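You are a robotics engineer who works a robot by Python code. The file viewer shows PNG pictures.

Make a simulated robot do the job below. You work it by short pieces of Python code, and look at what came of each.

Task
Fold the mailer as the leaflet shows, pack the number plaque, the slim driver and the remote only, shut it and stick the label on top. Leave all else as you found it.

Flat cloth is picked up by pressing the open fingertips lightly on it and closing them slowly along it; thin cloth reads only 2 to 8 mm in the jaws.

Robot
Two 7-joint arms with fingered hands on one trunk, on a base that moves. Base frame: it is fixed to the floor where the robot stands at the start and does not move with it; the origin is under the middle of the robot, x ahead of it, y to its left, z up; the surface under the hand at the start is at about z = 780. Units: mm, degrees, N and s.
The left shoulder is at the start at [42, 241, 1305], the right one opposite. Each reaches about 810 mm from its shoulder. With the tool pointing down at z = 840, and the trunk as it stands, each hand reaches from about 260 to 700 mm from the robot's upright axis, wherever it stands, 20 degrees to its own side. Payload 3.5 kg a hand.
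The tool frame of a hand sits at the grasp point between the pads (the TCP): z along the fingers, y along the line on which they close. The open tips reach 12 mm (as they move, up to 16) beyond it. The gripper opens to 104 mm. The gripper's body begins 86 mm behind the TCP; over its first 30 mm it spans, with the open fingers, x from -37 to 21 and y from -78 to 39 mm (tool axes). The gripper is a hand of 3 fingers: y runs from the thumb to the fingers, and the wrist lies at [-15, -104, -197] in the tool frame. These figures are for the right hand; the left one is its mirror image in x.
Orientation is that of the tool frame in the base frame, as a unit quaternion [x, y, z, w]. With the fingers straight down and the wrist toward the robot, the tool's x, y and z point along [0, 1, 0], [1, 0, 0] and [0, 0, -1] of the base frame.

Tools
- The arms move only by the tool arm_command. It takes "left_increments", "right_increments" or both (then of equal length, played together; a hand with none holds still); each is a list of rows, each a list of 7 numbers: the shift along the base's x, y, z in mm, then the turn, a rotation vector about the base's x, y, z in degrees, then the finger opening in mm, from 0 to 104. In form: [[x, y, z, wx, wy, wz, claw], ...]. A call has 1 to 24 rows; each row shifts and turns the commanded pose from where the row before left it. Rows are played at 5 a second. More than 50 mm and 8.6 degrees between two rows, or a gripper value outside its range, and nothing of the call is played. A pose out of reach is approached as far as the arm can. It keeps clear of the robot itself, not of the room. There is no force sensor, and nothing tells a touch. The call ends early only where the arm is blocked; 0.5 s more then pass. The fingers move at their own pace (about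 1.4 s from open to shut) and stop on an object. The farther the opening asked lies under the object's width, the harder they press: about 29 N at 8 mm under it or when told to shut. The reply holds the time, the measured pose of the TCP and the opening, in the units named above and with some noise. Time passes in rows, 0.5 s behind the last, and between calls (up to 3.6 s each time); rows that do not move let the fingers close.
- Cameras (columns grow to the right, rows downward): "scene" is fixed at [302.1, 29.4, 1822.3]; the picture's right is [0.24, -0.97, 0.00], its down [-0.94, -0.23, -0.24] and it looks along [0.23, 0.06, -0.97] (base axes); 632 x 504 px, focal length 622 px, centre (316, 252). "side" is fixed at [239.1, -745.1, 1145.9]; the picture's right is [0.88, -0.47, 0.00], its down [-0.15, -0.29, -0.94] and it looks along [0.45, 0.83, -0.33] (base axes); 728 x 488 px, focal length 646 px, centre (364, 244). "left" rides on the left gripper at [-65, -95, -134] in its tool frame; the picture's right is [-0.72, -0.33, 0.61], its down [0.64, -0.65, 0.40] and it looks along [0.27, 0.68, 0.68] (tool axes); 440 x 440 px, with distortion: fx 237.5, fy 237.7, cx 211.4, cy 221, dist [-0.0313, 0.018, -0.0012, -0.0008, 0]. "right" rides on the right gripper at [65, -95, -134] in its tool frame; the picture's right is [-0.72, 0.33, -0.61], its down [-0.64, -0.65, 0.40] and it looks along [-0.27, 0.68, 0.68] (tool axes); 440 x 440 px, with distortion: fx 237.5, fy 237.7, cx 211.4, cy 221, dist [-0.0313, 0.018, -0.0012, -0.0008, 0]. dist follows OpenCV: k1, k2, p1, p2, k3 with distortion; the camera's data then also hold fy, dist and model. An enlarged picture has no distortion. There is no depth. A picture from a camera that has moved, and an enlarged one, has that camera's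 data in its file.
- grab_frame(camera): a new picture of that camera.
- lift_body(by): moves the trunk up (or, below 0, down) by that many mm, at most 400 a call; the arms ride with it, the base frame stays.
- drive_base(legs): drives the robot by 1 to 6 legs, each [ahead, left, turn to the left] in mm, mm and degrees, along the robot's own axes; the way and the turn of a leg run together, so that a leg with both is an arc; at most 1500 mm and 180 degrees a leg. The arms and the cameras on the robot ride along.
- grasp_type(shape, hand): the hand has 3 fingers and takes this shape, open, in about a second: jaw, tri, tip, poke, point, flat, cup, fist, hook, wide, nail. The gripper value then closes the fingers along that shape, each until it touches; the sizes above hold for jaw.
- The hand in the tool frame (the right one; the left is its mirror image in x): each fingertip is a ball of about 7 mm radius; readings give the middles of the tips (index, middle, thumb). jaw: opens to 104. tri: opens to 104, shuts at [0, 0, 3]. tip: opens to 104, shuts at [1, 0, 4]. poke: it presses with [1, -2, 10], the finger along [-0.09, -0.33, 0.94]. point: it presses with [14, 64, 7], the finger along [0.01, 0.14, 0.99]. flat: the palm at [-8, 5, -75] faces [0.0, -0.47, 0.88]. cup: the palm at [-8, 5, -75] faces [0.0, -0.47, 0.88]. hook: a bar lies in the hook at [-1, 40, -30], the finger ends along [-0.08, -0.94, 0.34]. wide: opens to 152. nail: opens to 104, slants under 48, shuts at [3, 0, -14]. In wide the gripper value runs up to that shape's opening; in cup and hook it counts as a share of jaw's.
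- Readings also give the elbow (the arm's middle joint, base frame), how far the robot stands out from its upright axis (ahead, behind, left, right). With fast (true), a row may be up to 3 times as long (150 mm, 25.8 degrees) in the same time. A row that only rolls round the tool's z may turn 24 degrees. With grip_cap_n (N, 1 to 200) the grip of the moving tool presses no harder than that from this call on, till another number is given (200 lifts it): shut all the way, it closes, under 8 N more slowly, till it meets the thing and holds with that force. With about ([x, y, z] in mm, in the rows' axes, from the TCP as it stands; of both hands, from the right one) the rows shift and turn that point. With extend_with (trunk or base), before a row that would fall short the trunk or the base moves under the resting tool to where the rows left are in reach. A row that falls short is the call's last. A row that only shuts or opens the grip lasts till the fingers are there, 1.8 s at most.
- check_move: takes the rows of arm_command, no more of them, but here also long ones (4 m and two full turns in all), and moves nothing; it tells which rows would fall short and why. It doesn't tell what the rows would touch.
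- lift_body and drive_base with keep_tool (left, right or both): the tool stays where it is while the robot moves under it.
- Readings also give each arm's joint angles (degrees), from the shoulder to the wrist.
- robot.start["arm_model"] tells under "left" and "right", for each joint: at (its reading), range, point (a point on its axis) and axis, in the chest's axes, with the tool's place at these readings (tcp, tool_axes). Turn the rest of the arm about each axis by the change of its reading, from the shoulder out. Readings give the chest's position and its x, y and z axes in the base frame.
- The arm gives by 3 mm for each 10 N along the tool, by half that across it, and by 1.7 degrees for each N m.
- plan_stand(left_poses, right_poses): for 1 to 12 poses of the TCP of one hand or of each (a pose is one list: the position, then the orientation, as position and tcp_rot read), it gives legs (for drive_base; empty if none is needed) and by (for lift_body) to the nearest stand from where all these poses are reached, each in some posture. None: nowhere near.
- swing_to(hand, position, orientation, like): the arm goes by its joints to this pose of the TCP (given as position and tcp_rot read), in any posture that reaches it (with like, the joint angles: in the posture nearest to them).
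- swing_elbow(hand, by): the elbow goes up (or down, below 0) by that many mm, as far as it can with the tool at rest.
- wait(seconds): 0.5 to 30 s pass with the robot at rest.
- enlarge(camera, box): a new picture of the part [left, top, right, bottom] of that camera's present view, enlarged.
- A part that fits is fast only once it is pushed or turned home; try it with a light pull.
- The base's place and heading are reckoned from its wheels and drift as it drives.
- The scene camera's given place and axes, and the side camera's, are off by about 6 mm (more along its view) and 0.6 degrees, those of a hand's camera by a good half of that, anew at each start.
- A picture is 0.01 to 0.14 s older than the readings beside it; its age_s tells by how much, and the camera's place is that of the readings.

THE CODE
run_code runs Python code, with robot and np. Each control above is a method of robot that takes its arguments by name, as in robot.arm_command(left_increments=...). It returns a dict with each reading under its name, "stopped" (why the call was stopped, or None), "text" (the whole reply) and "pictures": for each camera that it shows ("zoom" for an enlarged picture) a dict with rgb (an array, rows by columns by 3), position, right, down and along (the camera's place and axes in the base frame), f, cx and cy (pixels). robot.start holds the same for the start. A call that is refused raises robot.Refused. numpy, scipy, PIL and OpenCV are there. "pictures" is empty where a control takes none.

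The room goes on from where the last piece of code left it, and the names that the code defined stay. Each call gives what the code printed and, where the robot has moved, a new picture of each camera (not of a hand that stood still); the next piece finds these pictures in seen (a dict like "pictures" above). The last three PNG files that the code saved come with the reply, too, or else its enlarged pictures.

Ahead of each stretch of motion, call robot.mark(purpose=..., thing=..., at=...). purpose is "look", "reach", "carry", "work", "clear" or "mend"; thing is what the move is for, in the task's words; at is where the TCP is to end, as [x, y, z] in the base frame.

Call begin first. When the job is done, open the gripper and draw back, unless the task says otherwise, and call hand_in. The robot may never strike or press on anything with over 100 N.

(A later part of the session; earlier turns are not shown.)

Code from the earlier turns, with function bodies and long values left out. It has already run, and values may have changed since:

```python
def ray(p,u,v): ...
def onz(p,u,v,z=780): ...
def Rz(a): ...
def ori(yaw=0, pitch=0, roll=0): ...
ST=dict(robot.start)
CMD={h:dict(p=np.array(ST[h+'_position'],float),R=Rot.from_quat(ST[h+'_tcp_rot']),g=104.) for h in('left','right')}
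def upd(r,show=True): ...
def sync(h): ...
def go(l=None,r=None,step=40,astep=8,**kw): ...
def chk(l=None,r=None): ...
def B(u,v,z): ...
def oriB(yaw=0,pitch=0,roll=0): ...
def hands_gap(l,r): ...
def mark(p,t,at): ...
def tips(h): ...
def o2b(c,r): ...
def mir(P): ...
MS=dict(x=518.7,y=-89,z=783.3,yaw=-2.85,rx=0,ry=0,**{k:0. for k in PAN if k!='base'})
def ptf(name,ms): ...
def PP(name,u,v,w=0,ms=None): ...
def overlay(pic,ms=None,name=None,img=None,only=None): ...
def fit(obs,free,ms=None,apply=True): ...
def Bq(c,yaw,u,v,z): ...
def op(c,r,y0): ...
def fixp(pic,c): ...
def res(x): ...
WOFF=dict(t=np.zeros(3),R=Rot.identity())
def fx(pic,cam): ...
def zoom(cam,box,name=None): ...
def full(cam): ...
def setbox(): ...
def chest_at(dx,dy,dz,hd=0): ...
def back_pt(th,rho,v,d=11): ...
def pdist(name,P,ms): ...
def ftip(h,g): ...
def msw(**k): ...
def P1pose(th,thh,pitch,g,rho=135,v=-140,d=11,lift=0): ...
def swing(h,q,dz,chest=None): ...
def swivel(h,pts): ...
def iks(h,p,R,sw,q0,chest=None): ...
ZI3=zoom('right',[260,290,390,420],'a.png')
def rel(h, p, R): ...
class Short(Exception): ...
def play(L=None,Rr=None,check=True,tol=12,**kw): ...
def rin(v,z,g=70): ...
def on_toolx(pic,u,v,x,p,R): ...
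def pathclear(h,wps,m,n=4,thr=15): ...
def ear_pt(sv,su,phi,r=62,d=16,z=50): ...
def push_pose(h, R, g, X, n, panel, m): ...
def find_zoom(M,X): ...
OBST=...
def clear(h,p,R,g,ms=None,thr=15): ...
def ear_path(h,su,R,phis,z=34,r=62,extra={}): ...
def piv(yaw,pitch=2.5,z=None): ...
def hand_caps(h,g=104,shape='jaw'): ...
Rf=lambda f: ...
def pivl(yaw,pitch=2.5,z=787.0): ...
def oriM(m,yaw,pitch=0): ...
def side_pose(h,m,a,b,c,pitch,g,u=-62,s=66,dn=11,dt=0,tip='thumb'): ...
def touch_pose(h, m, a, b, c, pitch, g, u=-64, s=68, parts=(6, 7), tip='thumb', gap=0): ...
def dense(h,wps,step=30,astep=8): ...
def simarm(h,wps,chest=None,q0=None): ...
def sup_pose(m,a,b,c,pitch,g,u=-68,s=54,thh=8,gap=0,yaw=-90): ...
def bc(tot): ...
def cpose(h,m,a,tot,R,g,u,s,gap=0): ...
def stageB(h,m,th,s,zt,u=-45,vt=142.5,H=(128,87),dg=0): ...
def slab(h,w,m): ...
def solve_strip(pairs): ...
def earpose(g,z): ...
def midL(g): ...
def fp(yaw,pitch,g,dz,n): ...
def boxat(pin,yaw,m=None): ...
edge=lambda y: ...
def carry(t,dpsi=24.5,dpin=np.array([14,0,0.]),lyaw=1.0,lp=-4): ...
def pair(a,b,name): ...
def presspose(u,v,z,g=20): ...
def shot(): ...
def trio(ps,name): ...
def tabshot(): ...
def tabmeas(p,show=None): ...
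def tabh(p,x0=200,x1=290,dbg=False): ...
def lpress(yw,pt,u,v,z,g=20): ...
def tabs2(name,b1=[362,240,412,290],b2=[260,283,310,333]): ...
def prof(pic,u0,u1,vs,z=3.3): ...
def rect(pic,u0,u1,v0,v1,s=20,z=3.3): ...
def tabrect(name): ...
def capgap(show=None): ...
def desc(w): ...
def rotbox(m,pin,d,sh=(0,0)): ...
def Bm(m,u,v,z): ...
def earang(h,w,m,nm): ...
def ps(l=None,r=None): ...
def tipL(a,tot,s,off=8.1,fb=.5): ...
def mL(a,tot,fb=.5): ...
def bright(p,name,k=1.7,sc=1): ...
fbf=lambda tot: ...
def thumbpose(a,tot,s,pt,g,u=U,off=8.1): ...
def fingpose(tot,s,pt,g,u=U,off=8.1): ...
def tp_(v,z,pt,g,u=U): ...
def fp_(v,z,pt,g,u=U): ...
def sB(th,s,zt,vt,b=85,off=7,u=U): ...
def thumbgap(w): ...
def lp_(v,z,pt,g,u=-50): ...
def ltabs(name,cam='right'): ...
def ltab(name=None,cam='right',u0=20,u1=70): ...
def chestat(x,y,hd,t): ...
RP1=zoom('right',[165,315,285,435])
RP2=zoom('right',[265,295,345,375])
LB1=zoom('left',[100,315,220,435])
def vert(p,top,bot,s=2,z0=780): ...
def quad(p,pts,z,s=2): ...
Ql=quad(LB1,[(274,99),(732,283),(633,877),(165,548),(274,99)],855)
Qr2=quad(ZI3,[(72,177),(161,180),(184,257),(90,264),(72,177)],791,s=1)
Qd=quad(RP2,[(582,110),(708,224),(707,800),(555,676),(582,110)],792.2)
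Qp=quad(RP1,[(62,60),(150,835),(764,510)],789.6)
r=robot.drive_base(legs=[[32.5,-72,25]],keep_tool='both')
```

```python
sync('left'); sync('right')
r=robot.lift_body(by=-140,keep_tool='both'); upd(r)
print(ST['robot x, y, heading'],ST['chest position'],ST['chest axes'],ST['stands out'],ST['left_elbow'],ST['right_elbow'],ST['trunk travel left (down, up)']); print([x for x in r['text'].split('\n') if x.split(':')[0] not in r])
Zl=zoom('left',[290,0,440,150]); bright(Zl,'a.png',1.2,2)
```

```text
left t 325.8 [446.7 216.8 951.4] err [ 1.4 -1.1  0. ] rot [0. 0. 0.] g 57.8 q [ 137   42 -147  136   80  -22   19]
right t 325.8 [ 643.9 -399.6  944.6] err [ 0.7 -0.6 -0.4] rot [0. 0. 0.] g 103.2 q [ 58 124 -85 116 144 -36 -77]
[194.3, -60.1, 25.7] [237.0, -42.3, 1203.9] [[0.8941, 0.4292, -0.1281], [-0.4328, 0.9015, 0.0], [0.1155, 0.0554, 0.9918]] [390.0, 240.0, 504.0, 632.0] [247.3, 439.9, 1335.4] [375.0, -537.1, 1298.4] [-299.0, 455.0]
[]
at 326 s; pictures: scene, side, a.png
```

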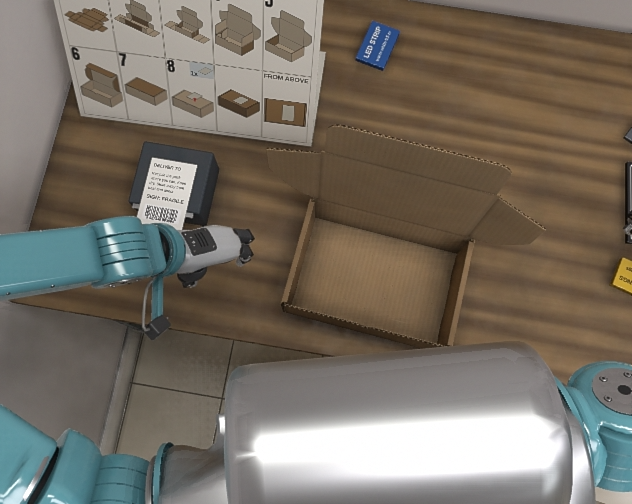

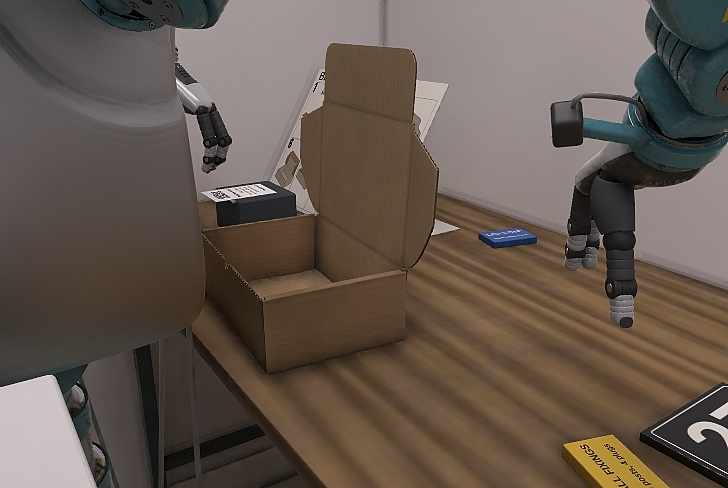

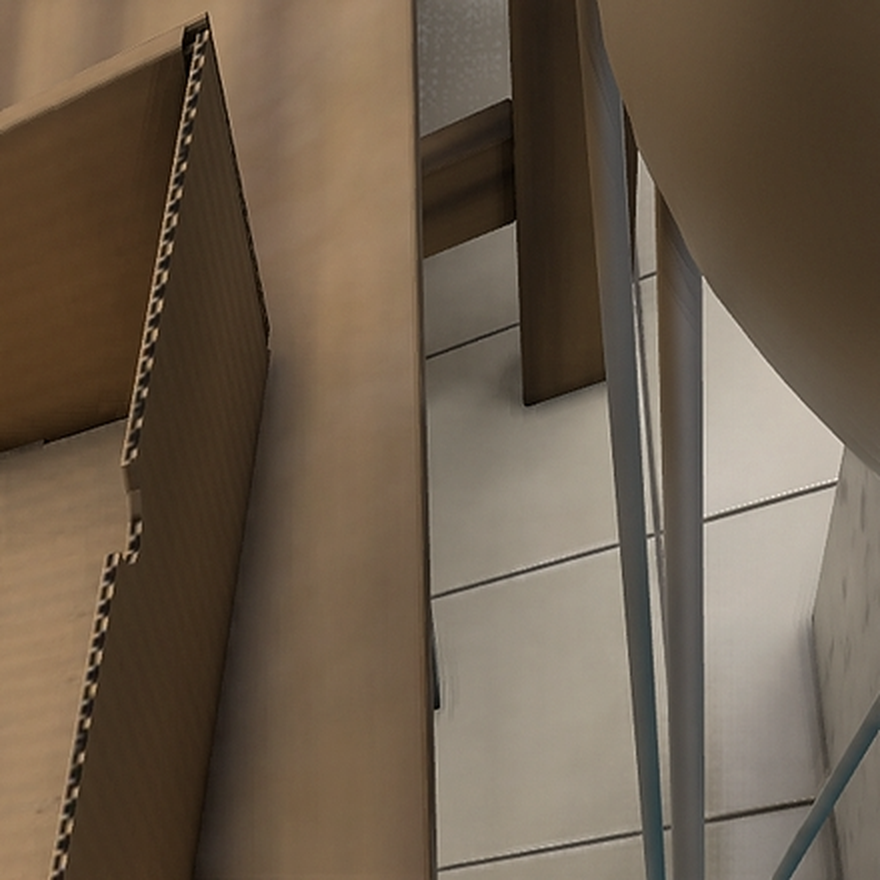

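```python
E=[onz(Zl,u/2,v/2,780) for u,v in((411,2),(421,400),(432,878))]; print(np.round(E,1)); ed=E[2]-E[0]; ed/=np.linalg.norm(ed); en=np.array([ed[1],-ed[0],0]); print(en,np.degrees(np.arctan2(en[1],en[0])))
for uv in((598,5),(625,110),(700,272),(840,445)):
    o,d=ray(Zl,uv[0]/2,uv[1]/2)
    print(uv,[(np.round(o+d*((y-o[1])/d[1])).tolist(),round(float((E[0]-(o+d*((y-o[1])/d[1])))@en))) for y in(-40,-110,-150)])
Fd=full('side')
for uv in((205,290),(200,200),(190,130),(190,320),(140,345),(60,370)):
    o,d=ray(Fd,*uv); print(uv,[np.round(o+d*((y-o[1])/d[1])).tolist() for y in(-130,-180)])
# drift
LB2=zoom('left',[100,315,220,435]); bright(LB2,'a.png',1.0,2); RP3=zoom('right',[165,315,285,435]); bright(RP3,'b.png',1.3,2)
```

```text
[[ 413.3 -260.7  780. ]
 [ 398.6 -114.8  780. ]
 [ 384.8   23.9  780. ]]
[1.  0.1 0. ] 5.726571282679677
(598, 5) [([360.0, -40.0, 911.0], 31), ([364.0, -110.0, 862.0], 34), ([366.0, -150.0, 835.0], 36)]
(625, 110) [([357.0, -40.0, 893.0], 34), ([359.0, -110.0, 840.0], 39), ([361.0, -150.0, 809.0], 41)]
(700, 272) [([346.0, -40.0, 859.0], 45), ([346.0, -110.0, 797.0], 52), ([345.0, -150.0, 761.0], 57)]
(840, 445) [([323.0, -40.0, 812.0], 68), ([317.0, -110.0, 737.0], 81), ([313.0, -150.0, 694.0], 89)]
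(205, 290) [[381.0, -130.0, 885.0], [369.0, -180.0, 907.0]]
(200, 200) [[384.0, -130.0, 981.0], [372.0, -180.0, 995.0]]
(190, 130) [[380.0, -130.0, 1050.0], [369.0, -180.0, 1058.0]]
(190, 320) [[363.0, -130.0, 855.0], [353.0, -180.0, 879.0]]
(140, 345) [[311.0, -130.0, 840.0], [305.0, -180.0, 865.0]]
(60, 370) [[236.0, -130.0, 832.0], [236.0, -180.0, 857.0]]
at 326 s; pictures: a.png, b.png
```

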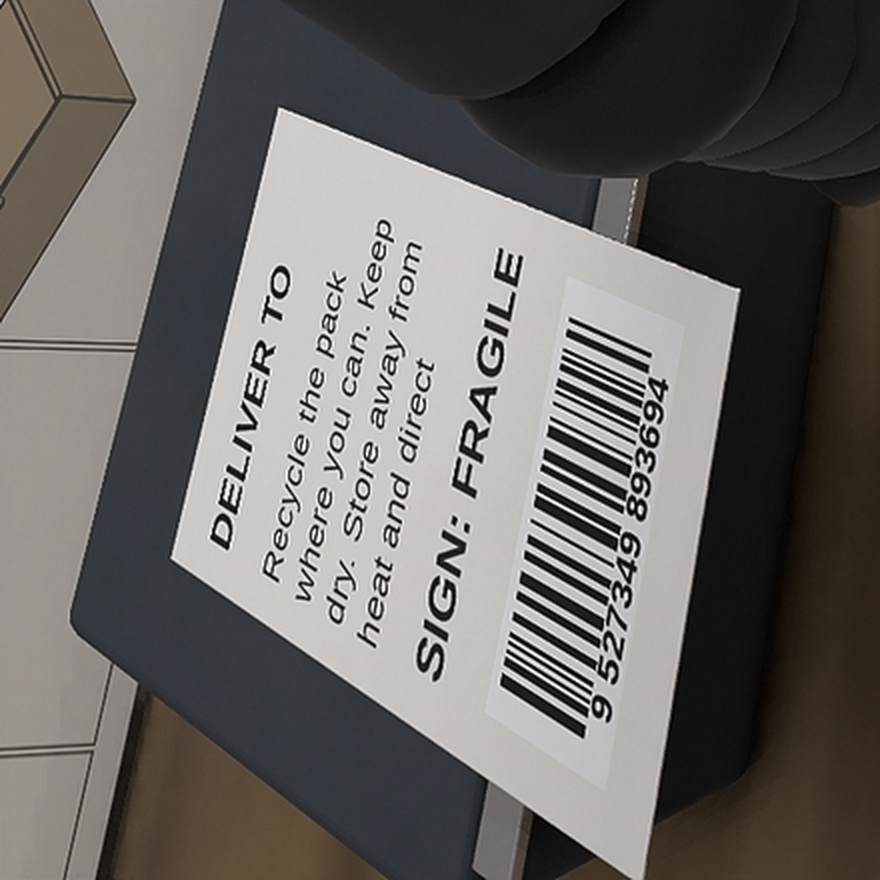

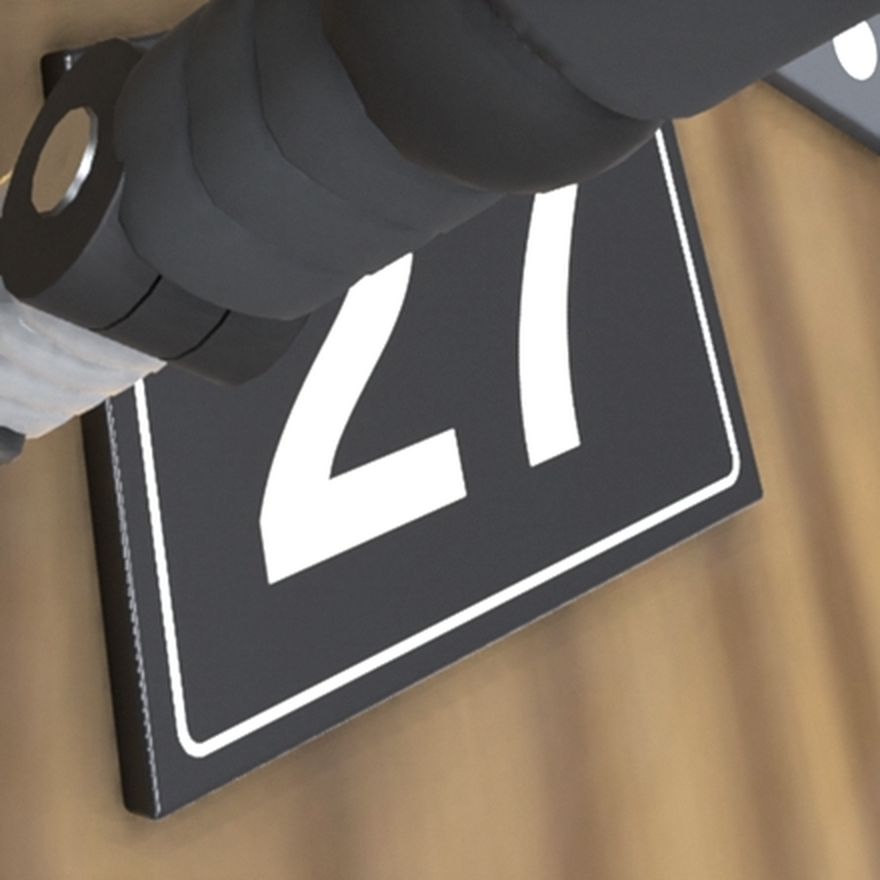

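```python
Ql2=quad(LB2,[(279,108),(740,289),(171,558)],855); Qp2=quad(RP3,[(70,53),(160,818),(763,496)],789.6)
Qp=np.array([onz(RP1,u/2,v/2,789.6) for u,v in[(62,60),(150,835),(764,510)]])
A=np.vstack([Ql[[0,1,3]],Qp])[:,:2]; Bq=np.vstack([Ql2,Qp2])[:,:2]
def rig(A,Bq):
    a=A-A.mean(0);b=Bq-Bq.mean(0); th=np.degrees(np.arctan2((a[:,0]*b[:,1]-a[:,1]*b[:,0]).sum(),(a*b).sum())); R=Rz(th); t=np.r_[Bq.mean(0),0]-R.apply(np.r_[A.mean(0),0]); 
    print('th',th,'t',t,'res',np.round(np.linalg.norm(R.apply(np.c_[A,0*A[:,0]])[:,:2]+t[:2]-Bq,axis=1),1)); return th,t
DR=rig(A,Bq)
W2O=lambda X: Rz(DR[0]).apply(X)+DR[1]
for k,X in(('box',[MS['x'],MS['y'],780]),('plq',[778.8,-469.5,780]),('rem',[915.5,-429,780]),('drv',[1038.6,-455,780])): print(k,W2O(X))
```

```text
[[622.8, 321.0], [508.6, 310.4], [616.2, 397.0]]
  len 114.6 ang -174.7
  len 138.1 ang 38.8
[[704.2, -416.4], [719.8, -523.5], [865.4, -501.6]]
  len 108.1 ang -81.7
  len 147.3 ang 8.6
th 1.0044782418176905 t [-1.84 -3.84  0.  ] res [0.5 0.9 1.2 0.4 0.9 1.3]
box [524.84 -13.72 780.  ]
plq [ 785.07 -459.62  780.  ]
rem [ 921.04 -416.73  780.  ]
drv [1044.58 -440.57  780.  ]
at 326 s; pictures: none, as the robot has not moved
```

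```python
def applydrift(DR):
    global edge
    R=Rz(DR[0]); t=DR[1]; WOFF['R']=R*WOFF['R']; WOFF['t']=R.apply(WOFF['t'])+t
    c=R.apply([MS['x'],MS['y'],0])+t; MS.update(x=c[0],y=c[1],yaw=MS['yaw']+DR[0]); setbox()
    for k,(c,hf,yw) in list(OBST.items()): OBST[k]=(tuple(R.apply(c)+t),hf,yw+DR[0])
applydrift(DR); m=dict(MS)
r=robot.lift_body(by=-140,keep_tool='both'); upd(r)
print(ST['chest position'],ST['chest axes'],ST['left_elbow'],ST['right_elbow'],ST['trunk travel left (down, up)']); print([x for x in r['text'].split('\n') if x.split(':')[0] not in r])
Zl=zoom('left',[290,0,440,150]); bright(Zl,'a.png',1.2,2)
```

```text
left t 328.6 [446.7 216.7 951.5] err [ 1.4 -1.2  0.1] rot [ 0.15 -0.05 -0.11] g 57.8 q [ 168   54 -132  143  120  -44    2]
right t 328.6 [ 643.  -399.6  944.9] err [-0.2 -0.6 -0.1] rot [-0.03 -0.11 -0.  ] g 103.2 q [ 66 144 -69 118 155 -58 -76]
[281.8, -20.0, 1066.3] [[0.8688, 0.4171, -0.2667], [-0.4328, 0.9015, 0.0], [0.2404, 0.1154, 0.9638]] [192.5, 459.0, 1223.2] [335.7, -477.8, 1217.8] [-159.0, 595.0]
[]
at 329 s; pictures: scene, side, a.png
```

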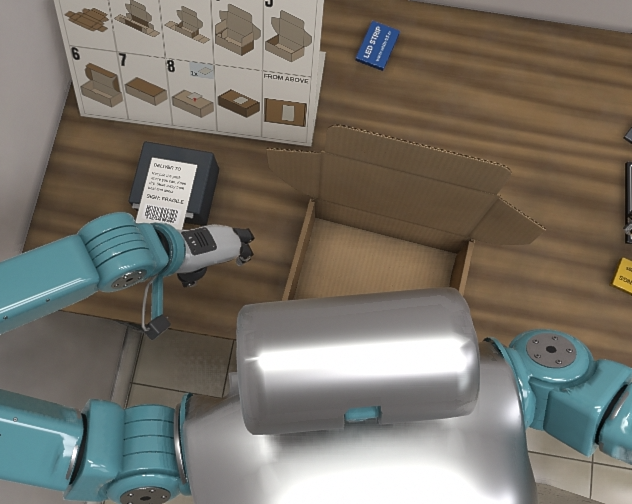

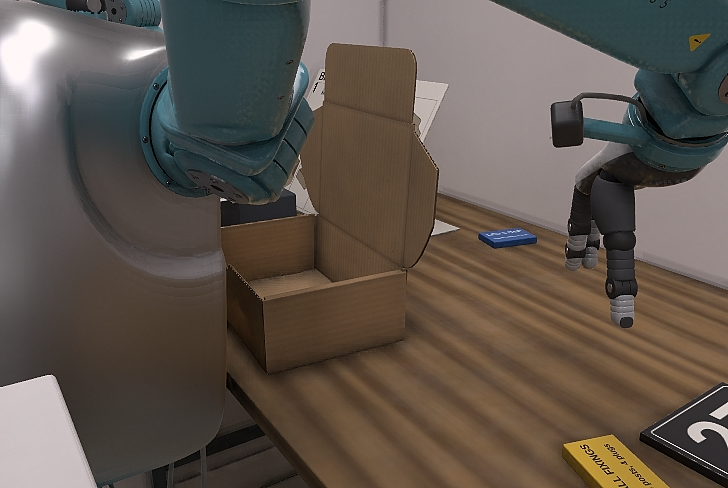

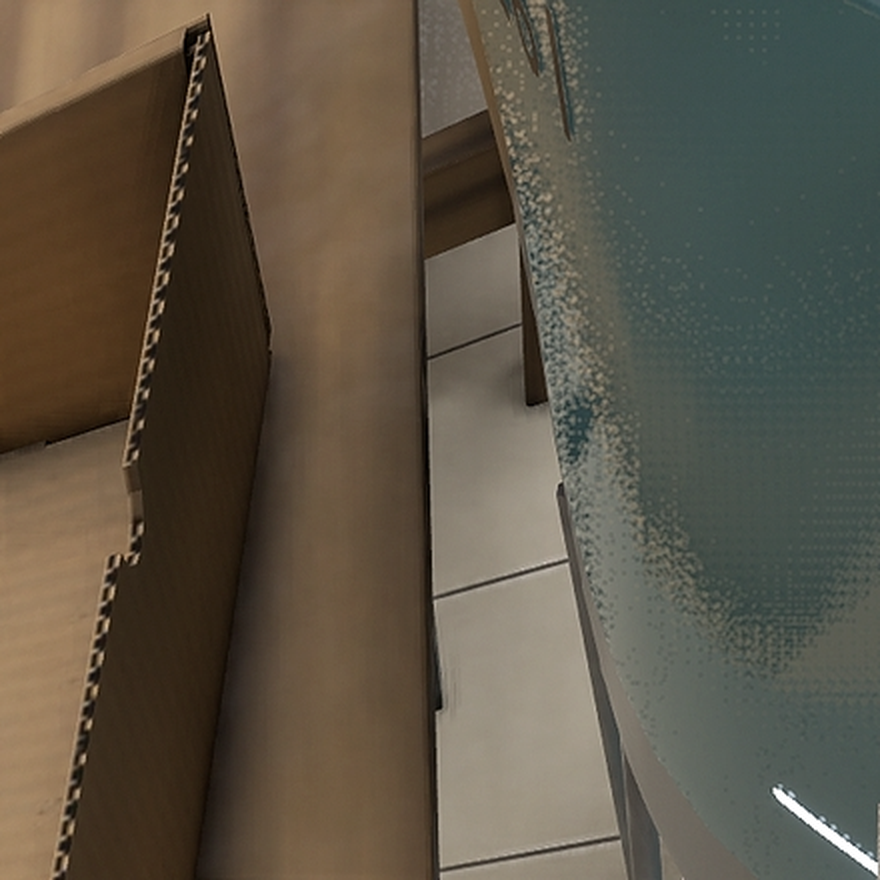

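```python
sync('right'); sync('left'); CMD['right']['g']=104
PLQ=W2O([778.8,-469.5,780]); YP=7.4+DR[0]
Rp=ori(90+YP,0.8)
hov=(PLQ+[0,0,62],Rp,132); grp=(PLQ+[0,0,9.6],Rp,132)
Rb=oriB(90,0.8)
carryP=[(PLQ+[-10,0,70],Rp,0),(np.array([560,-330,905.]),ori(93,0.8),0),(B(-25,-170,122),Rb,0),(B(-20,20,122),Rb,0),(B(4,40,115),Rb,0),(B(4,40,14),Rb,0)]
simarm('right',[hov,grp]+carryP); chk(r=[hov,grp]+carryP);
```

```text
right [ 785.07 -459.62  842.  ] res 0.1 [  59   94  -55   60  134  -94 -108] elbow [ 546.11 -495.47 1071.12] cab 167
right [ 785.07 -459.62  789.6 ] res 0.0 [  56   91  -60   57  137  -88 -114] elbow [ 554.69 -490.85 1056.1 ] cab 175
right [ 775.07 -459.62  850.  ] res 0.0 [  59   97  -56   63  137  -93 -108] elbow [ 535.45 -500.22 1082.67] cab 175
right [ 560. -330.  905.] res 1.1 [ 68 145 -72 135 151 -63 -96] elbow [ 327.58 -481.56 1209.33] cab 164
right [ 499.48 -183.67  902.  ] res 178.1 [ 79 145 -61 142 144 -49 -62] elbow [ 305.16 -490.26 1177.75] cab 153
right [504.89   6.32 902.  ] res 252.1 [  8 145  23 142 158   4 -25] elbow [ 527.77 -350.51 1308.76] cab 155
right [528.93  26.27 895.  ] res 163.4 [ -2 145  25 142 162   7 -33] elbow [ 565.87 -331.3  1295.02] cab 175
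right [528.93  26.27 794.  ] res 162.6 [-31 145  22 142 162  32 -58] elbow [ 655.14 -289.52 1217.89] cab 175
right hand would fall short: row 5, 6, 7, 8 (row 5: joint 4 at its end (1 is at the shoulder); short by 116.0 mm and 3.0 degrees; the last pose is in reach with the trunk moved by 50.0 mm; with extend_with the robot looks for a place from which the rows are in reach)
right fingertips at the last pose, as now bent (base frame): [[524.0, 81.0, 789.0], [541.0, 86.0, 790.0], [529.0, -33.0, 790.0]]
at 329 s; pictures: scene, side
```

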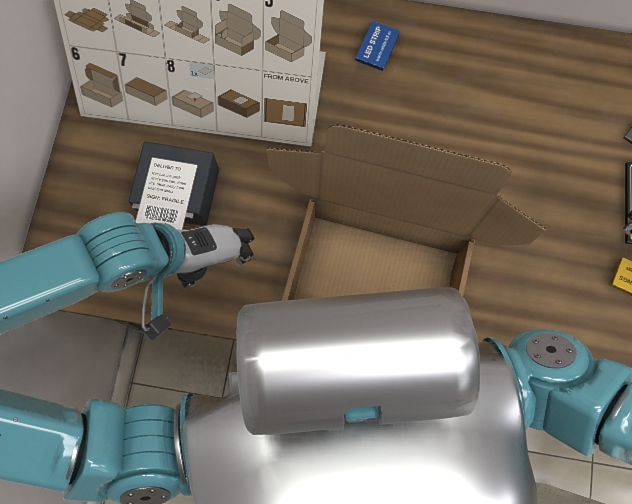

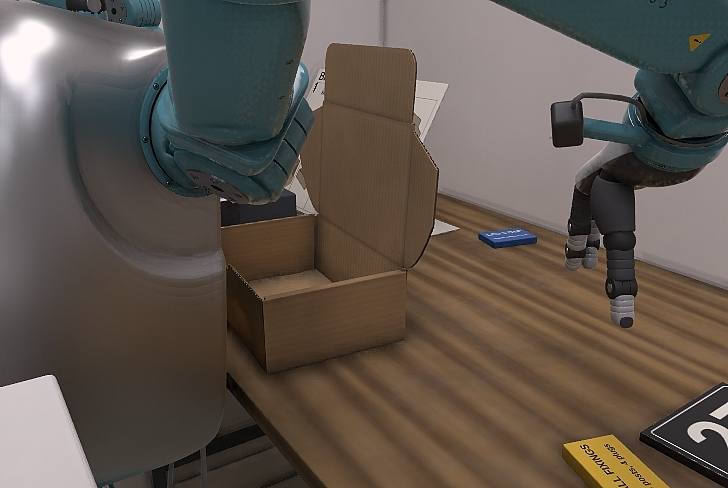

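```python
DRV=W2O([1038.6,-455.1,780]); YD=-31.6+DR[0]; REM=W2O([915.7,-429,780]); YR=-25+DR[0]
def PL(u,v,z): return PLQ+Rz(YP).apply([u,v,z])
Rd=ori(YD,3)
d_h=(DRV+[0,0,60],Rd,66); d_g=(DRV+[0,0,12],Rd,66)
Rd2=ori(YP-90,3)
d_c=[(DRV+[-10,0,50],Rd,0),(PL(10,-24,55),Rd2,0),(PL(0,-24,21.6),Rd2,0)]
r_=[(PL(0,-24,60),Rd2,60),(REM+[0,0,55],ori(YR,1),104),(REM+[0,0,11],ori(YR,1),104),(REM+[0,0,50],ori(YR,1),0),(PL(0,25,50),ori(YP,1),0),(PL(0,25,21),ori(YP,1),0)]
p_=[(PL(0,25,65),ori(YP,1),104),hov,grp]
mid=(np.array([850,-430,900.]),ori(15,3),66)
simarm('right',[mid,d_h,d_g]+d_c+r_+p_); chk(r=[mid,d_h,d_g]+d_c+r_+p_);
```

```text
right [ 850. -430.  900.] res 0.0 [ 26 128 -49  99 157 -19 -36] elbow [ 501.11 -459.14 1231.29] cab 168
right [1044.58 -440.67  840.  ] res 0.3 [-51 140 -16  43 162 -27  27] elbow [ 686.41 -315.73 1124.3 ] cab 175
right [1044.58 -440.67  792.  ] res 0.2 [-60 139 -12  39 162 -24  28] elbow [ 691.89 -315.88 1090.13] cab 175
right [1034.58 -440.67  830.  ] res 0.0 [-49 140 -18  49 160 -23  29] elbow [ 684.11 -316.17 1133.3 ] cab 175
right [ 798.47 -481.9   835.  ] res 166.9 [-24 145 -41 109 108 -26 130] elbow [ 634.02 -326.74 1230.93] cab 175
right [ 788.58 -483.36  801.6 ] res 4.5 [-21 145 -35 108  89 -36 142] elbow [ 627.74 -329.3  1237.71] cab 175
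right [ 788.58 -483.36  840.  ] res 0.5 [-12 145 -37 109  92 -41 134] elbow [ 600.51 -341.22 1261.41] cab 175
right [ 921.24 -416.72  835.  ] res 0.3 [-21 143 -32  92  84  -6  95] elbow [ 629.98 -333.52 1232.31] cab 175
right [ 921.24 -416.72  791.  ] res 0.3 [-23 132 -22  91  64 -15 105] elbow [ 630.61 -376.95 1195.38] cab 175
right [ 921.24 -416.72  830.  ] res 0.3 [-21 142 -31  92  80  -7  98] elbow [ 630.16 -338.77 1228.74] cab 175
right [ 781.42 -434.89  830.  ] res 0.2 [ 26 130 -63 114  36   2  85] elbow [ 491.85 -459.84 1235.36] cab 175
right [ 781.42 -434.89  801.  ] res 0.1 [ 30 124 -66 113  35  -2  83] elbow [ 493.49 -477.85 1207.47] cab 175
right [ 781.42 -434.89  845.  ] res 0.0 [ 25 133 -62 114  38   4  86] elbow [ 491.07 -449.13 1249.09] cab 175
right [ 785.07 -459.62  842.  ] res 0.1 [ -4 112 -30  60  -8  84  53] elbow [ 577.83 -461.47 1144.83] cab 175
right [ 785.07 -459.62  789.6 ] res 0.2 [-15 106 -20  57 -11  80  51] elbow [ 584.47 -466.2  1110.42] cab 175
every row is in reach
right fingertips at the last pose, as now bent (base frame): [[772.0, -406.0, 785.0], [788.0, -399.0, 785.0], [794.0, -518.0, 786.0]]
at 329 s; pictures: scene, side
```

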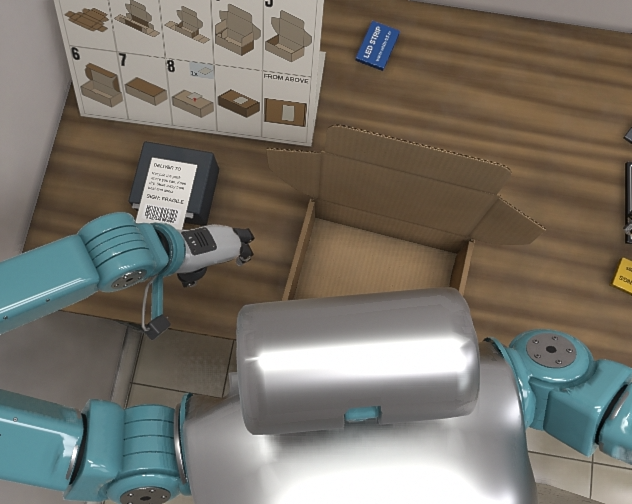

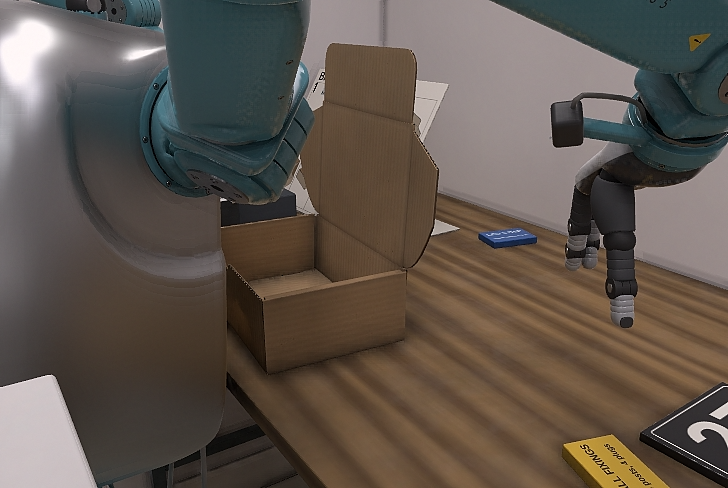

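```python
mark('reach','slim driver',d_g[0])
go(r=[mid,d_h])
print(ST['right_elbow'],ST['chest position'],ST['right_fingertips'])
Zd=zoom('right',[130,200,370,440]); bright(Zd,'a.png',1.2,2)
```

```text
left t 331.6 [445.4 217.7 951.3] err [-1.3  1.  -0.2] rot [-0.15  0.05  0.11] g 57.8 q [ 167   54 -132  143  119  -44    2]
right t 331.6 [1046.6 -440.7  838.8] err [ 2.02 -0.03 -1.2 ] rot [ 0.08  0.04 -0.17] g 66.2 q [-52 134  -2  41 139 -30  37]
[680.0, -337.6, 1121.0] [280.9, -20.3, 1068.1] [[5.6, 40.1, 4.6], [-10.7, 40.1, 4.2], [0.6, -39.8, 2.9]]
at 332 s; pictures: scene, right, side, a.png
```

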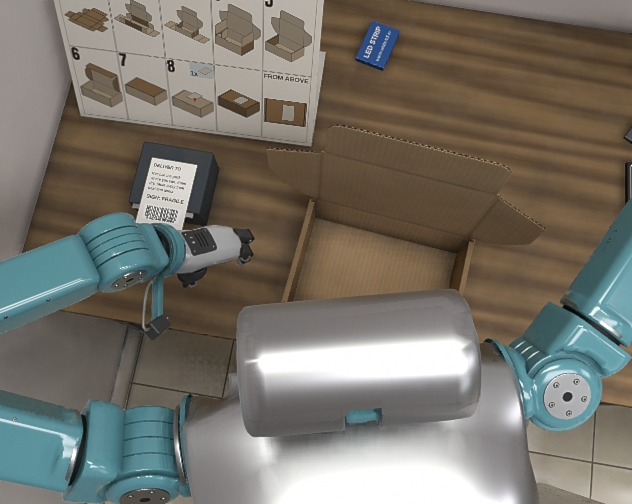

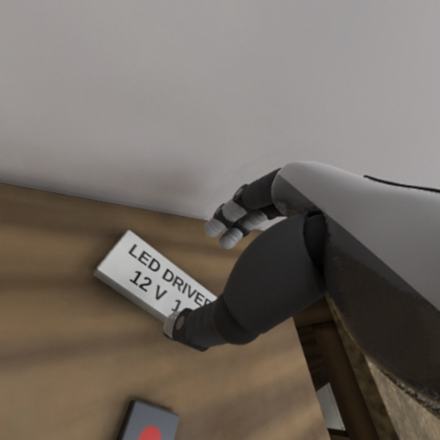

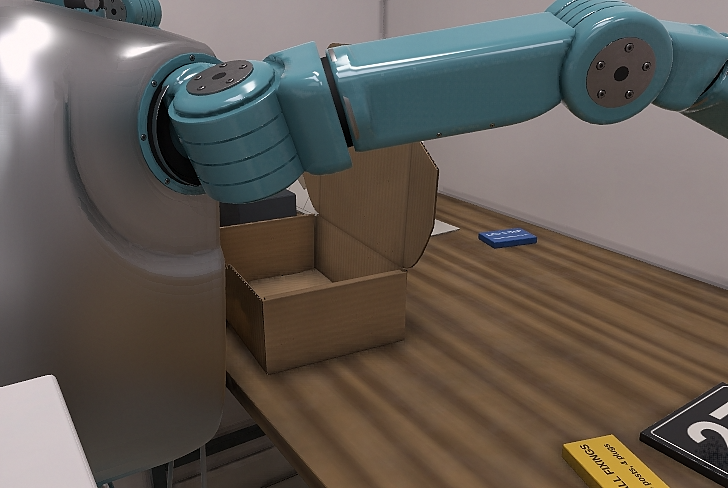

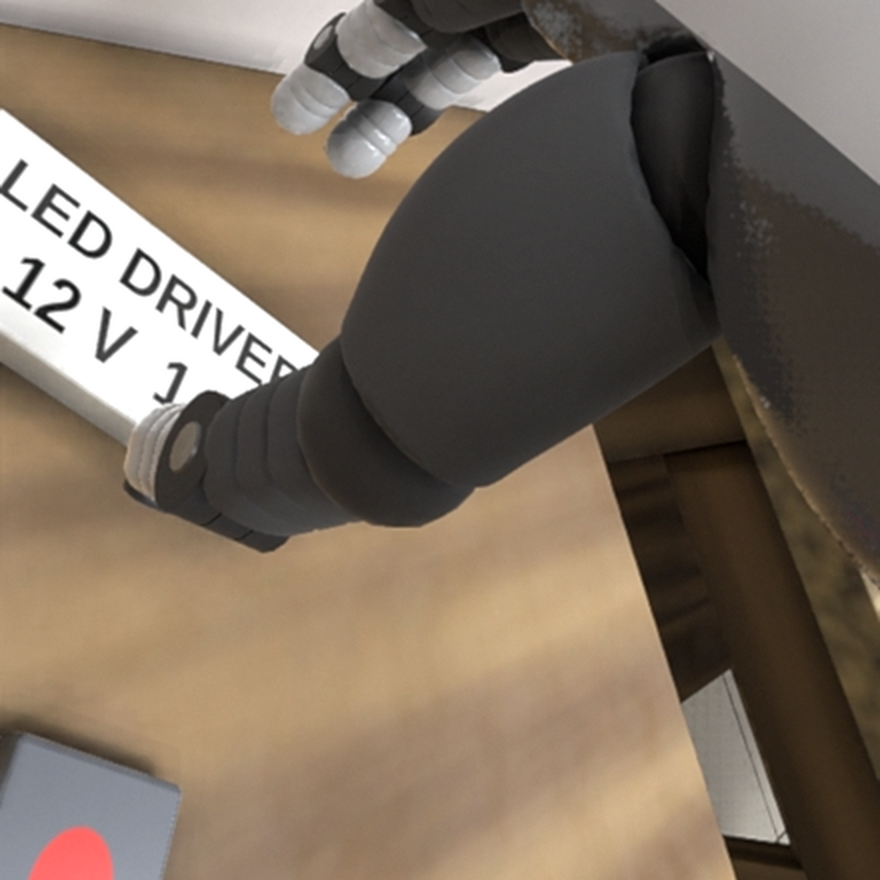

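```python
Zd=zoom('right',[85,220,205,340]); bright(Zd,'a.png',1.1,2); Zr_=zoom('right',[105,365,190,440]); bright(Zr_,'b.png',1.1,2)
```

```text
at 332 s; pictures: a.png, b.png
```

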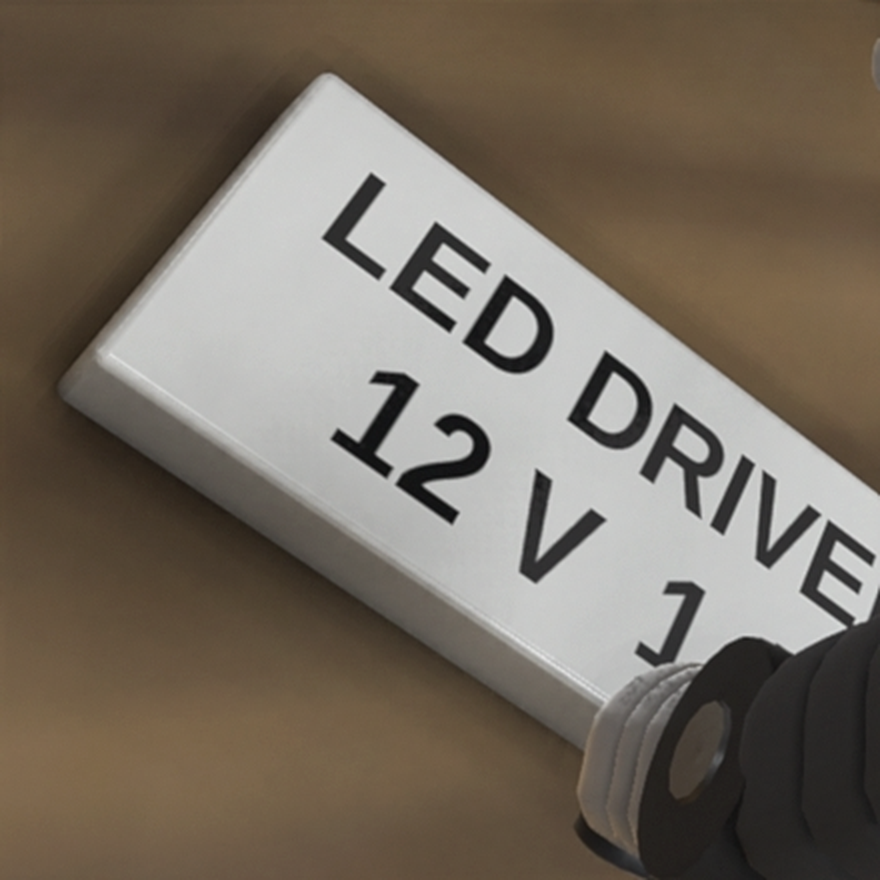

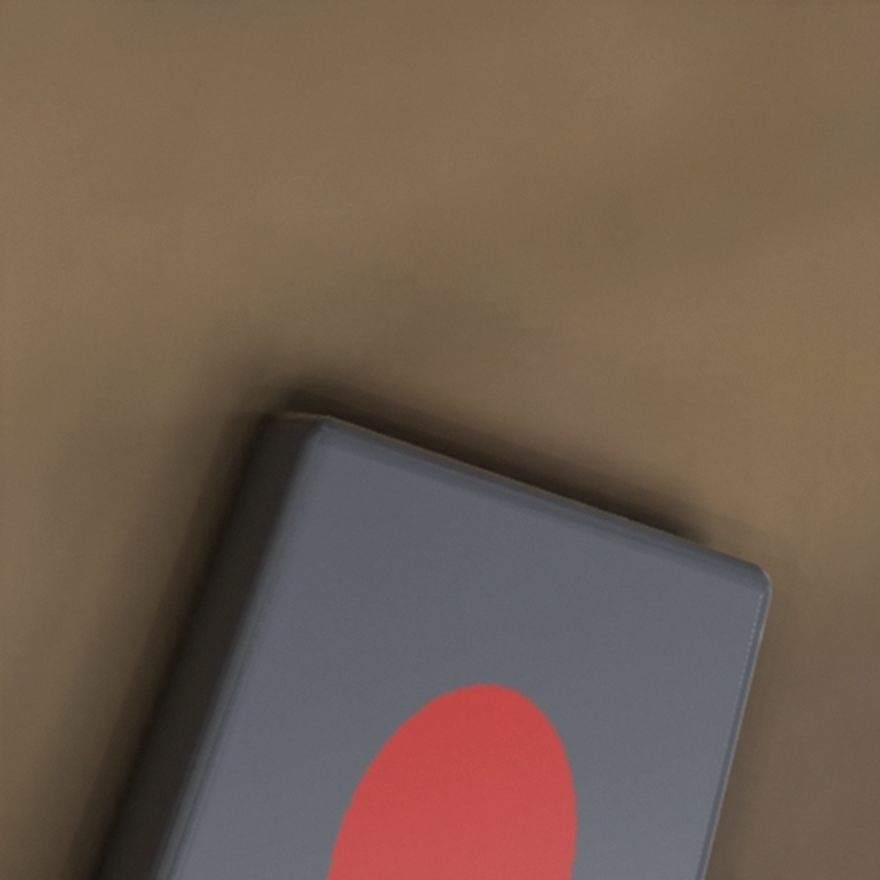

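```python
print(vert(Zd,(98,353),(55,394)),vert(Zr_,(326,418),(265,413)))
Q=quad(Zd,[(878,494),(327,68),(96,353),(600,705)],793)
ax=(Q[0]-Q[1])/np.linalg.norm(Q[0]-Q[1])+(Q[3]-Q[2])/np.linalg.norm(Q[3]-Q[2]); ax/=np.linalg.norm(ax); DRV2=(Q[1]+Q[2])/2+ax*54.5; print(DRV2,np.degrees(np.arctan2(ax[1],ax[0]))+90,DRV,YD)
Q=quad(Zr_,[(160,878),(324,415),(772,570),(706,878)],790.5)
ax=(Q[0]-Q[1])/np.linalg.norm(Q[0]-Q[1])+(Q[3]-Q[2])/np.linalg.norm(Q[3]-Q[2]); ax/=np.linalg.norm(ax); REM2=(Q[1]+Q[2])/2+ax*41.5; print(REM2,np.degrees(np.arctan2(-ax[1],-ax[0])),REM,YR)
```

```text
(array([1053.17, -381.17,  780.  ]), np.float64(13.631005468310605)) (array([ 971.25, -414.32,  780.  ]), np.float64(9.126764737850863))
[[1045.3, -475.7], [1089.0, -402.0], [1053.3, -381.2], [1020.8, -435.2]]
  len 85.7 ang 59.3
  len 41.3 ang 149.8
  len 63.1 ang -121.1
[1043.23 -438.37  793.  ] -30.861452962869933 [1044.58 -440.67  780.  ] -30.59552175818231
[[952.8, -405.0], [971.8, -413.6], [957.7, -444.9], [943.9, -439.3]]
  len 20.9 ang -24.3
  len 34.2 ang -114.2
  len 14.9 ang 158.0
[ 926.6  -412.94  790.5 ] -23.139283370607107 [ 921.24 -416.72  780.  ] -23.99552175818231
at 332 s; pictures: none, as the robot has not moved
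```

```python
DRV=np.array([1043.3,-438.5,780]); Rd=ori(-30.9,3)
d_g=(DRV+[-1.5,0,13.2]+Rd.apply([1.2,0,0]),Rd,66,3)
go(r=[d_g]); go(r=[(None,None,0,1)],grip_cap_n=18)
print(ST['right_fingertips'],[np.round(t,1) for t in tips('right')])
Zd=zoom('right',[100,150,320,370]); bright(Zd,'a.png',1.2,2)
```

```text
left t 332.7 [445.3 217.8 951.4] err [-1.4  1.1 -0.1] rot [-0.15  0.05  0.11] g 57.8 q [ 168   54 -131  143  121  -45    2]
right t 332.7 [1044.1 -436.6  793.5] err [1.68 0.87 0.3 ] rot [ 0.03  0.13 -0.28] g 66.3 q [-56 134   2  42 134 -27  43]
left t 334.6 [445.1 217.8 951.3] err [-1.6  1.1 -0.2] rot [-0.15  0.05  0.11] g 57.8 q [ 168   54 -131  143  121  -45    2]
right t 334.6 [1043.7 -436.2  793.3] err [1.28 1.27 0.1 ] rot [ 0.19  0.09 -0.38] g 34.9 q [-56 134   2  42 134 -27  43]
[[5.5, 19.4, 4.1], [-11.6, 20.5, 3.4], [-0.2, -32.6, 2.4]] [array([1063.3, -441.7,  790.2]), array([1055.3, -456.8,  790.9]), array([1015.9, -419.5,  789.3])]
at 335 s; pictures: scene, right, side, a.png
```

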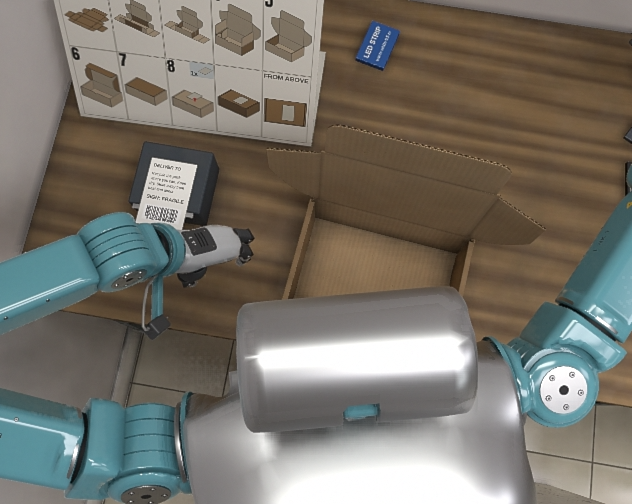

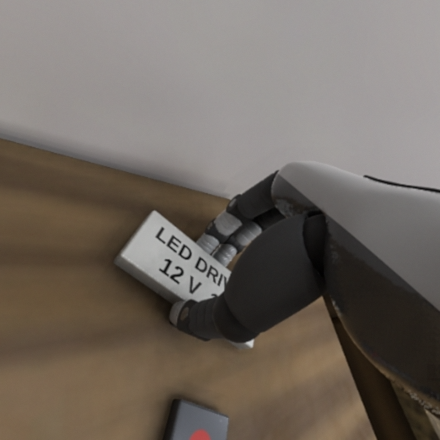

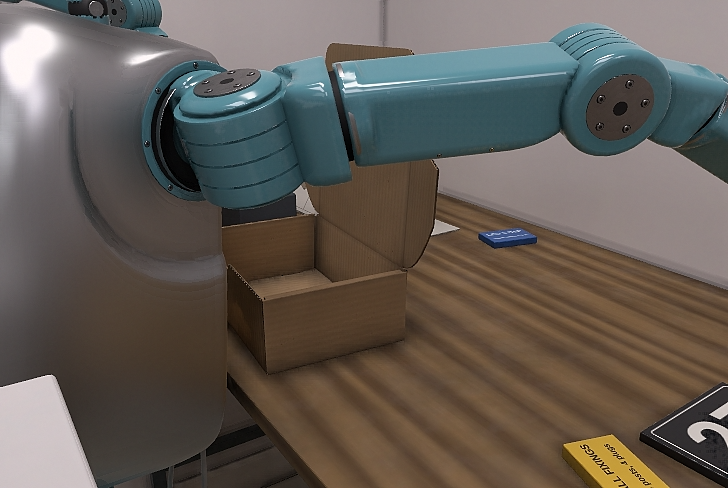

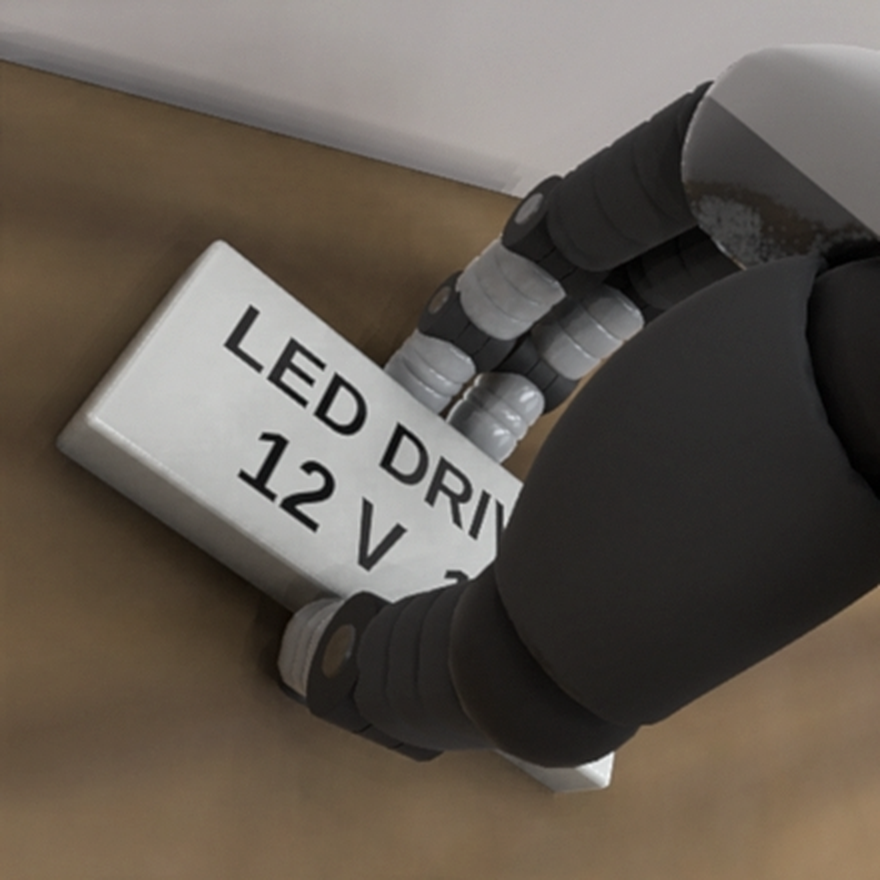

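```python
offD=np.array([0,-6.3,0.])
Rd2=ori(YP-90,3); pD=PL(0,-24,23.8)-Rd2.apply(offD)*[1,1,0]
path=[(CMD['right']['p']+[-4,0,24],Rd,0,2),(np.array([960,-450,838.]),ori(-48,3),0),(pD+[8,0,24],Rd2,0)]
mark('carry','slim driver: onto the number plaque, to be packed with it',pD)
go(r=path)
print(ST['right_elbow'],ST['right_fingertips'])
Fr=full('right'); Zd=zoom('right',[60,150,340,430]); bright(Zd,'a.png',1.3,2)
```

```text
left t 337.1 [445.6 217.7 951.2] err [-1.1  1.  -0.3] rot [-0.15  0.05  0.11] g 57.8 q [ 168   54 -132  143  120  -44    2]
right t 337.1 [ 797.6 -488.9  825.4] err [ 0.1   0.68 -2.4 ] rot [-0.18 -0.48 -0.02] g 31.5 q [ -5 132 -31 107  83 -54 134]
[585.8, -396.6, 1230.0] [[5.5, 19.4, 4.1], [-11.6, 20.5, 3.4], [-0.6, -32.5, 3.4]]
at 337 s; pictures: scene, right, side, a.png
```

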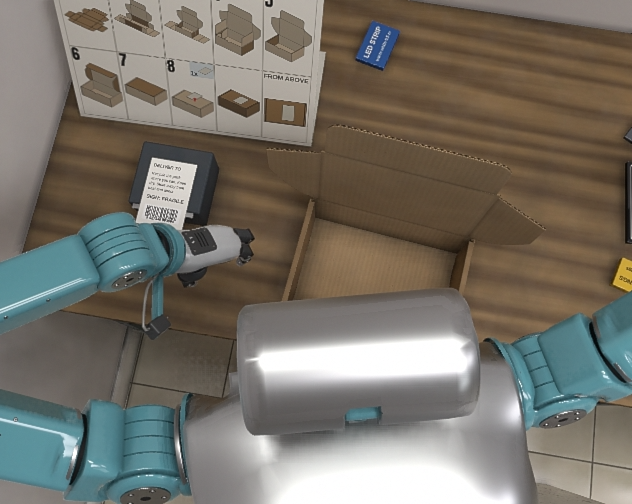

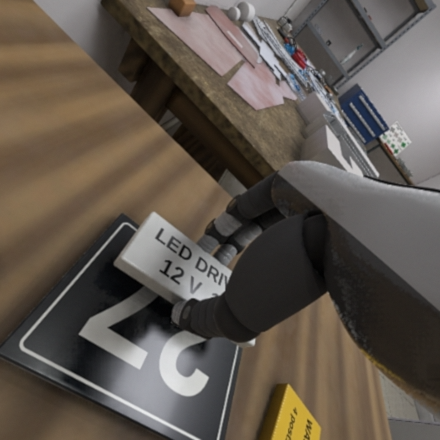

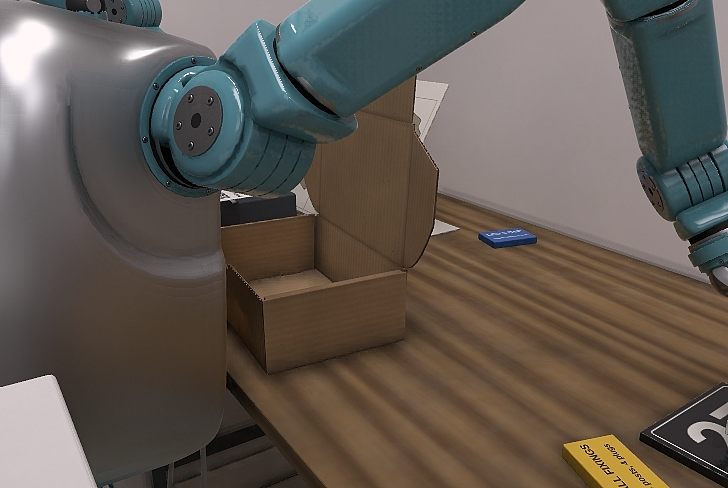

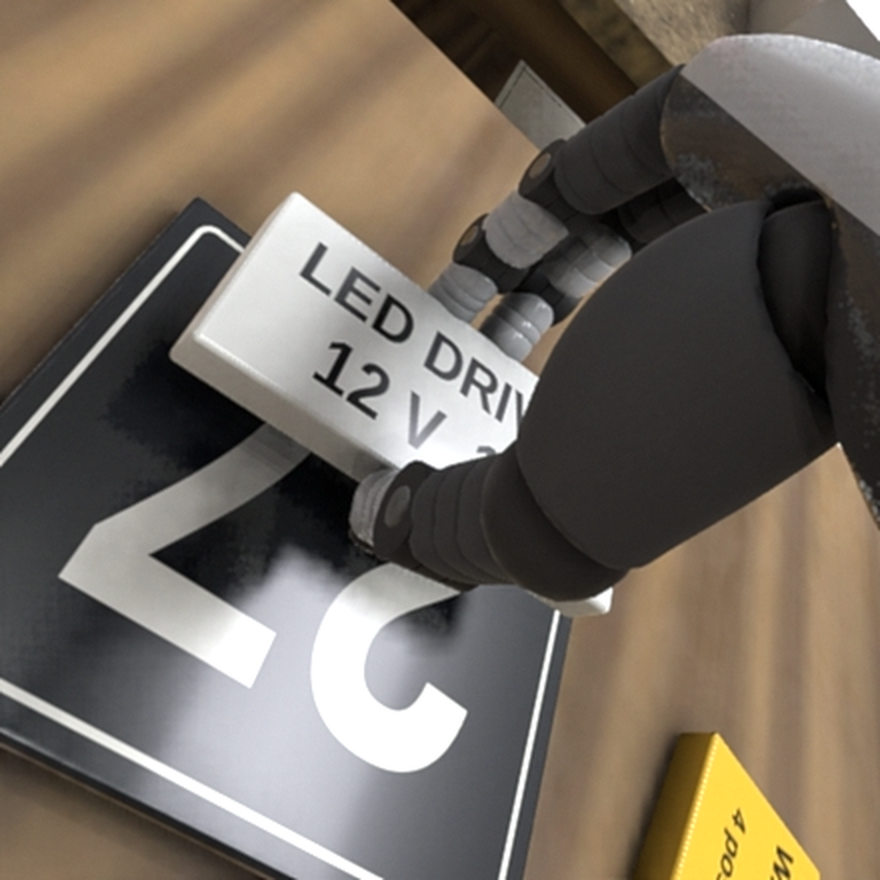

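```python
for uv in((197,197),(0,408),(0,728),(295,878),(572,617),(528,878)):
    X=onz(Zd,uv[0]/2,uv[1]/2,789.6); print(uv,np.round(Rz(-YP).apply(X-PLQ),1))
```

```text
(197, 197) [ 76.5 -52.7   9.6]
(0, 408) [76.8 14.2  9.6]
(0, 728) [42.5 54.9  9.6]
(295, 878) [-18.8  54.9   9.6]
(572, 617) [-72.6 -18.8   9.6]
(528, 878) [-74.3  37.5   9.6]
at 337 s; pictures: none, as the robot has not moved
```

```python
PLQ=PLQ+Rz(YP).apply([1.7,1.1,0]); pD=PL(0,-24,24.3)-Rd2.apply(offD)*[1,1,0]
go(r=[(pD+[0,0,6],Rd2,0,1),(pD,Rd2,0,2)])
go(r=[(None,None,64,1)])
REM=np.array([924,-414.5,780]); YR=-23.6; Rr_=ori(YR,1)
mark('reach','remote',REM+[0,0,12])
go(r=[(pD+[0,0,28],Rd2,64,2),(REM+[0,0,52],Rr_,104)])
print(ST['right_elbow'],ST['right_fingertips'])
Zd=zoom('right',[80,180,300,400]); bright(Zd,'a.png',1.3,2)
```

```text
left t 337.9 [445.5 217.6 951.3] err [-1.2  0.9 -0.2] rot [-0.15  0.05  0.11] g 57.8 q [ 168   54 -132  143  120  -44    2]
right t 337.9 [ 792.3 -488.   802.1] err [ 1.28  0.25 -2.2 ] rot [-0.21 -0.14 -0.03] g 31.5 q [ -8 130 -30 107  79 -54 138]
left t 340.2 [445.4 217.7 951.2] err [-1.3  1.  -0.3] rot [-0.15  0.05  0.11] g 57.8 q [ 168   54 -132  143  120  -44    2]
right t 340.2 [ 792.3 -487.5  801.7] err [ 1.28  0.75 -2.6 ] rot [ 0.03 -0.24 -0.02] g 67.2 q [ -8 130 -30 107  79 -54 138]
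left t 342.7 [445.3 217.6 951.4] err [-1.4  0.9 -0.1] rot [-0.15  0.05  0.11] g 57.8 q [ 168   54 -132  143  120  -44    2]
right t 342.7 [ 924.1 -415.2  831.3] err [ 0.1 -0.7 -0.7] rot [-0.15  0.29  0.02] g 103.6 q [-12 128 -21  92  80 -24  82]
[604.9, -403.6, 1204.3] [[5.2, 57.2, 2.6], [-11.4, 59.9, 3.9], [-0.2, -60.5, 1.5]]
at 343 s; pictures: scene, right, side, a.png
```

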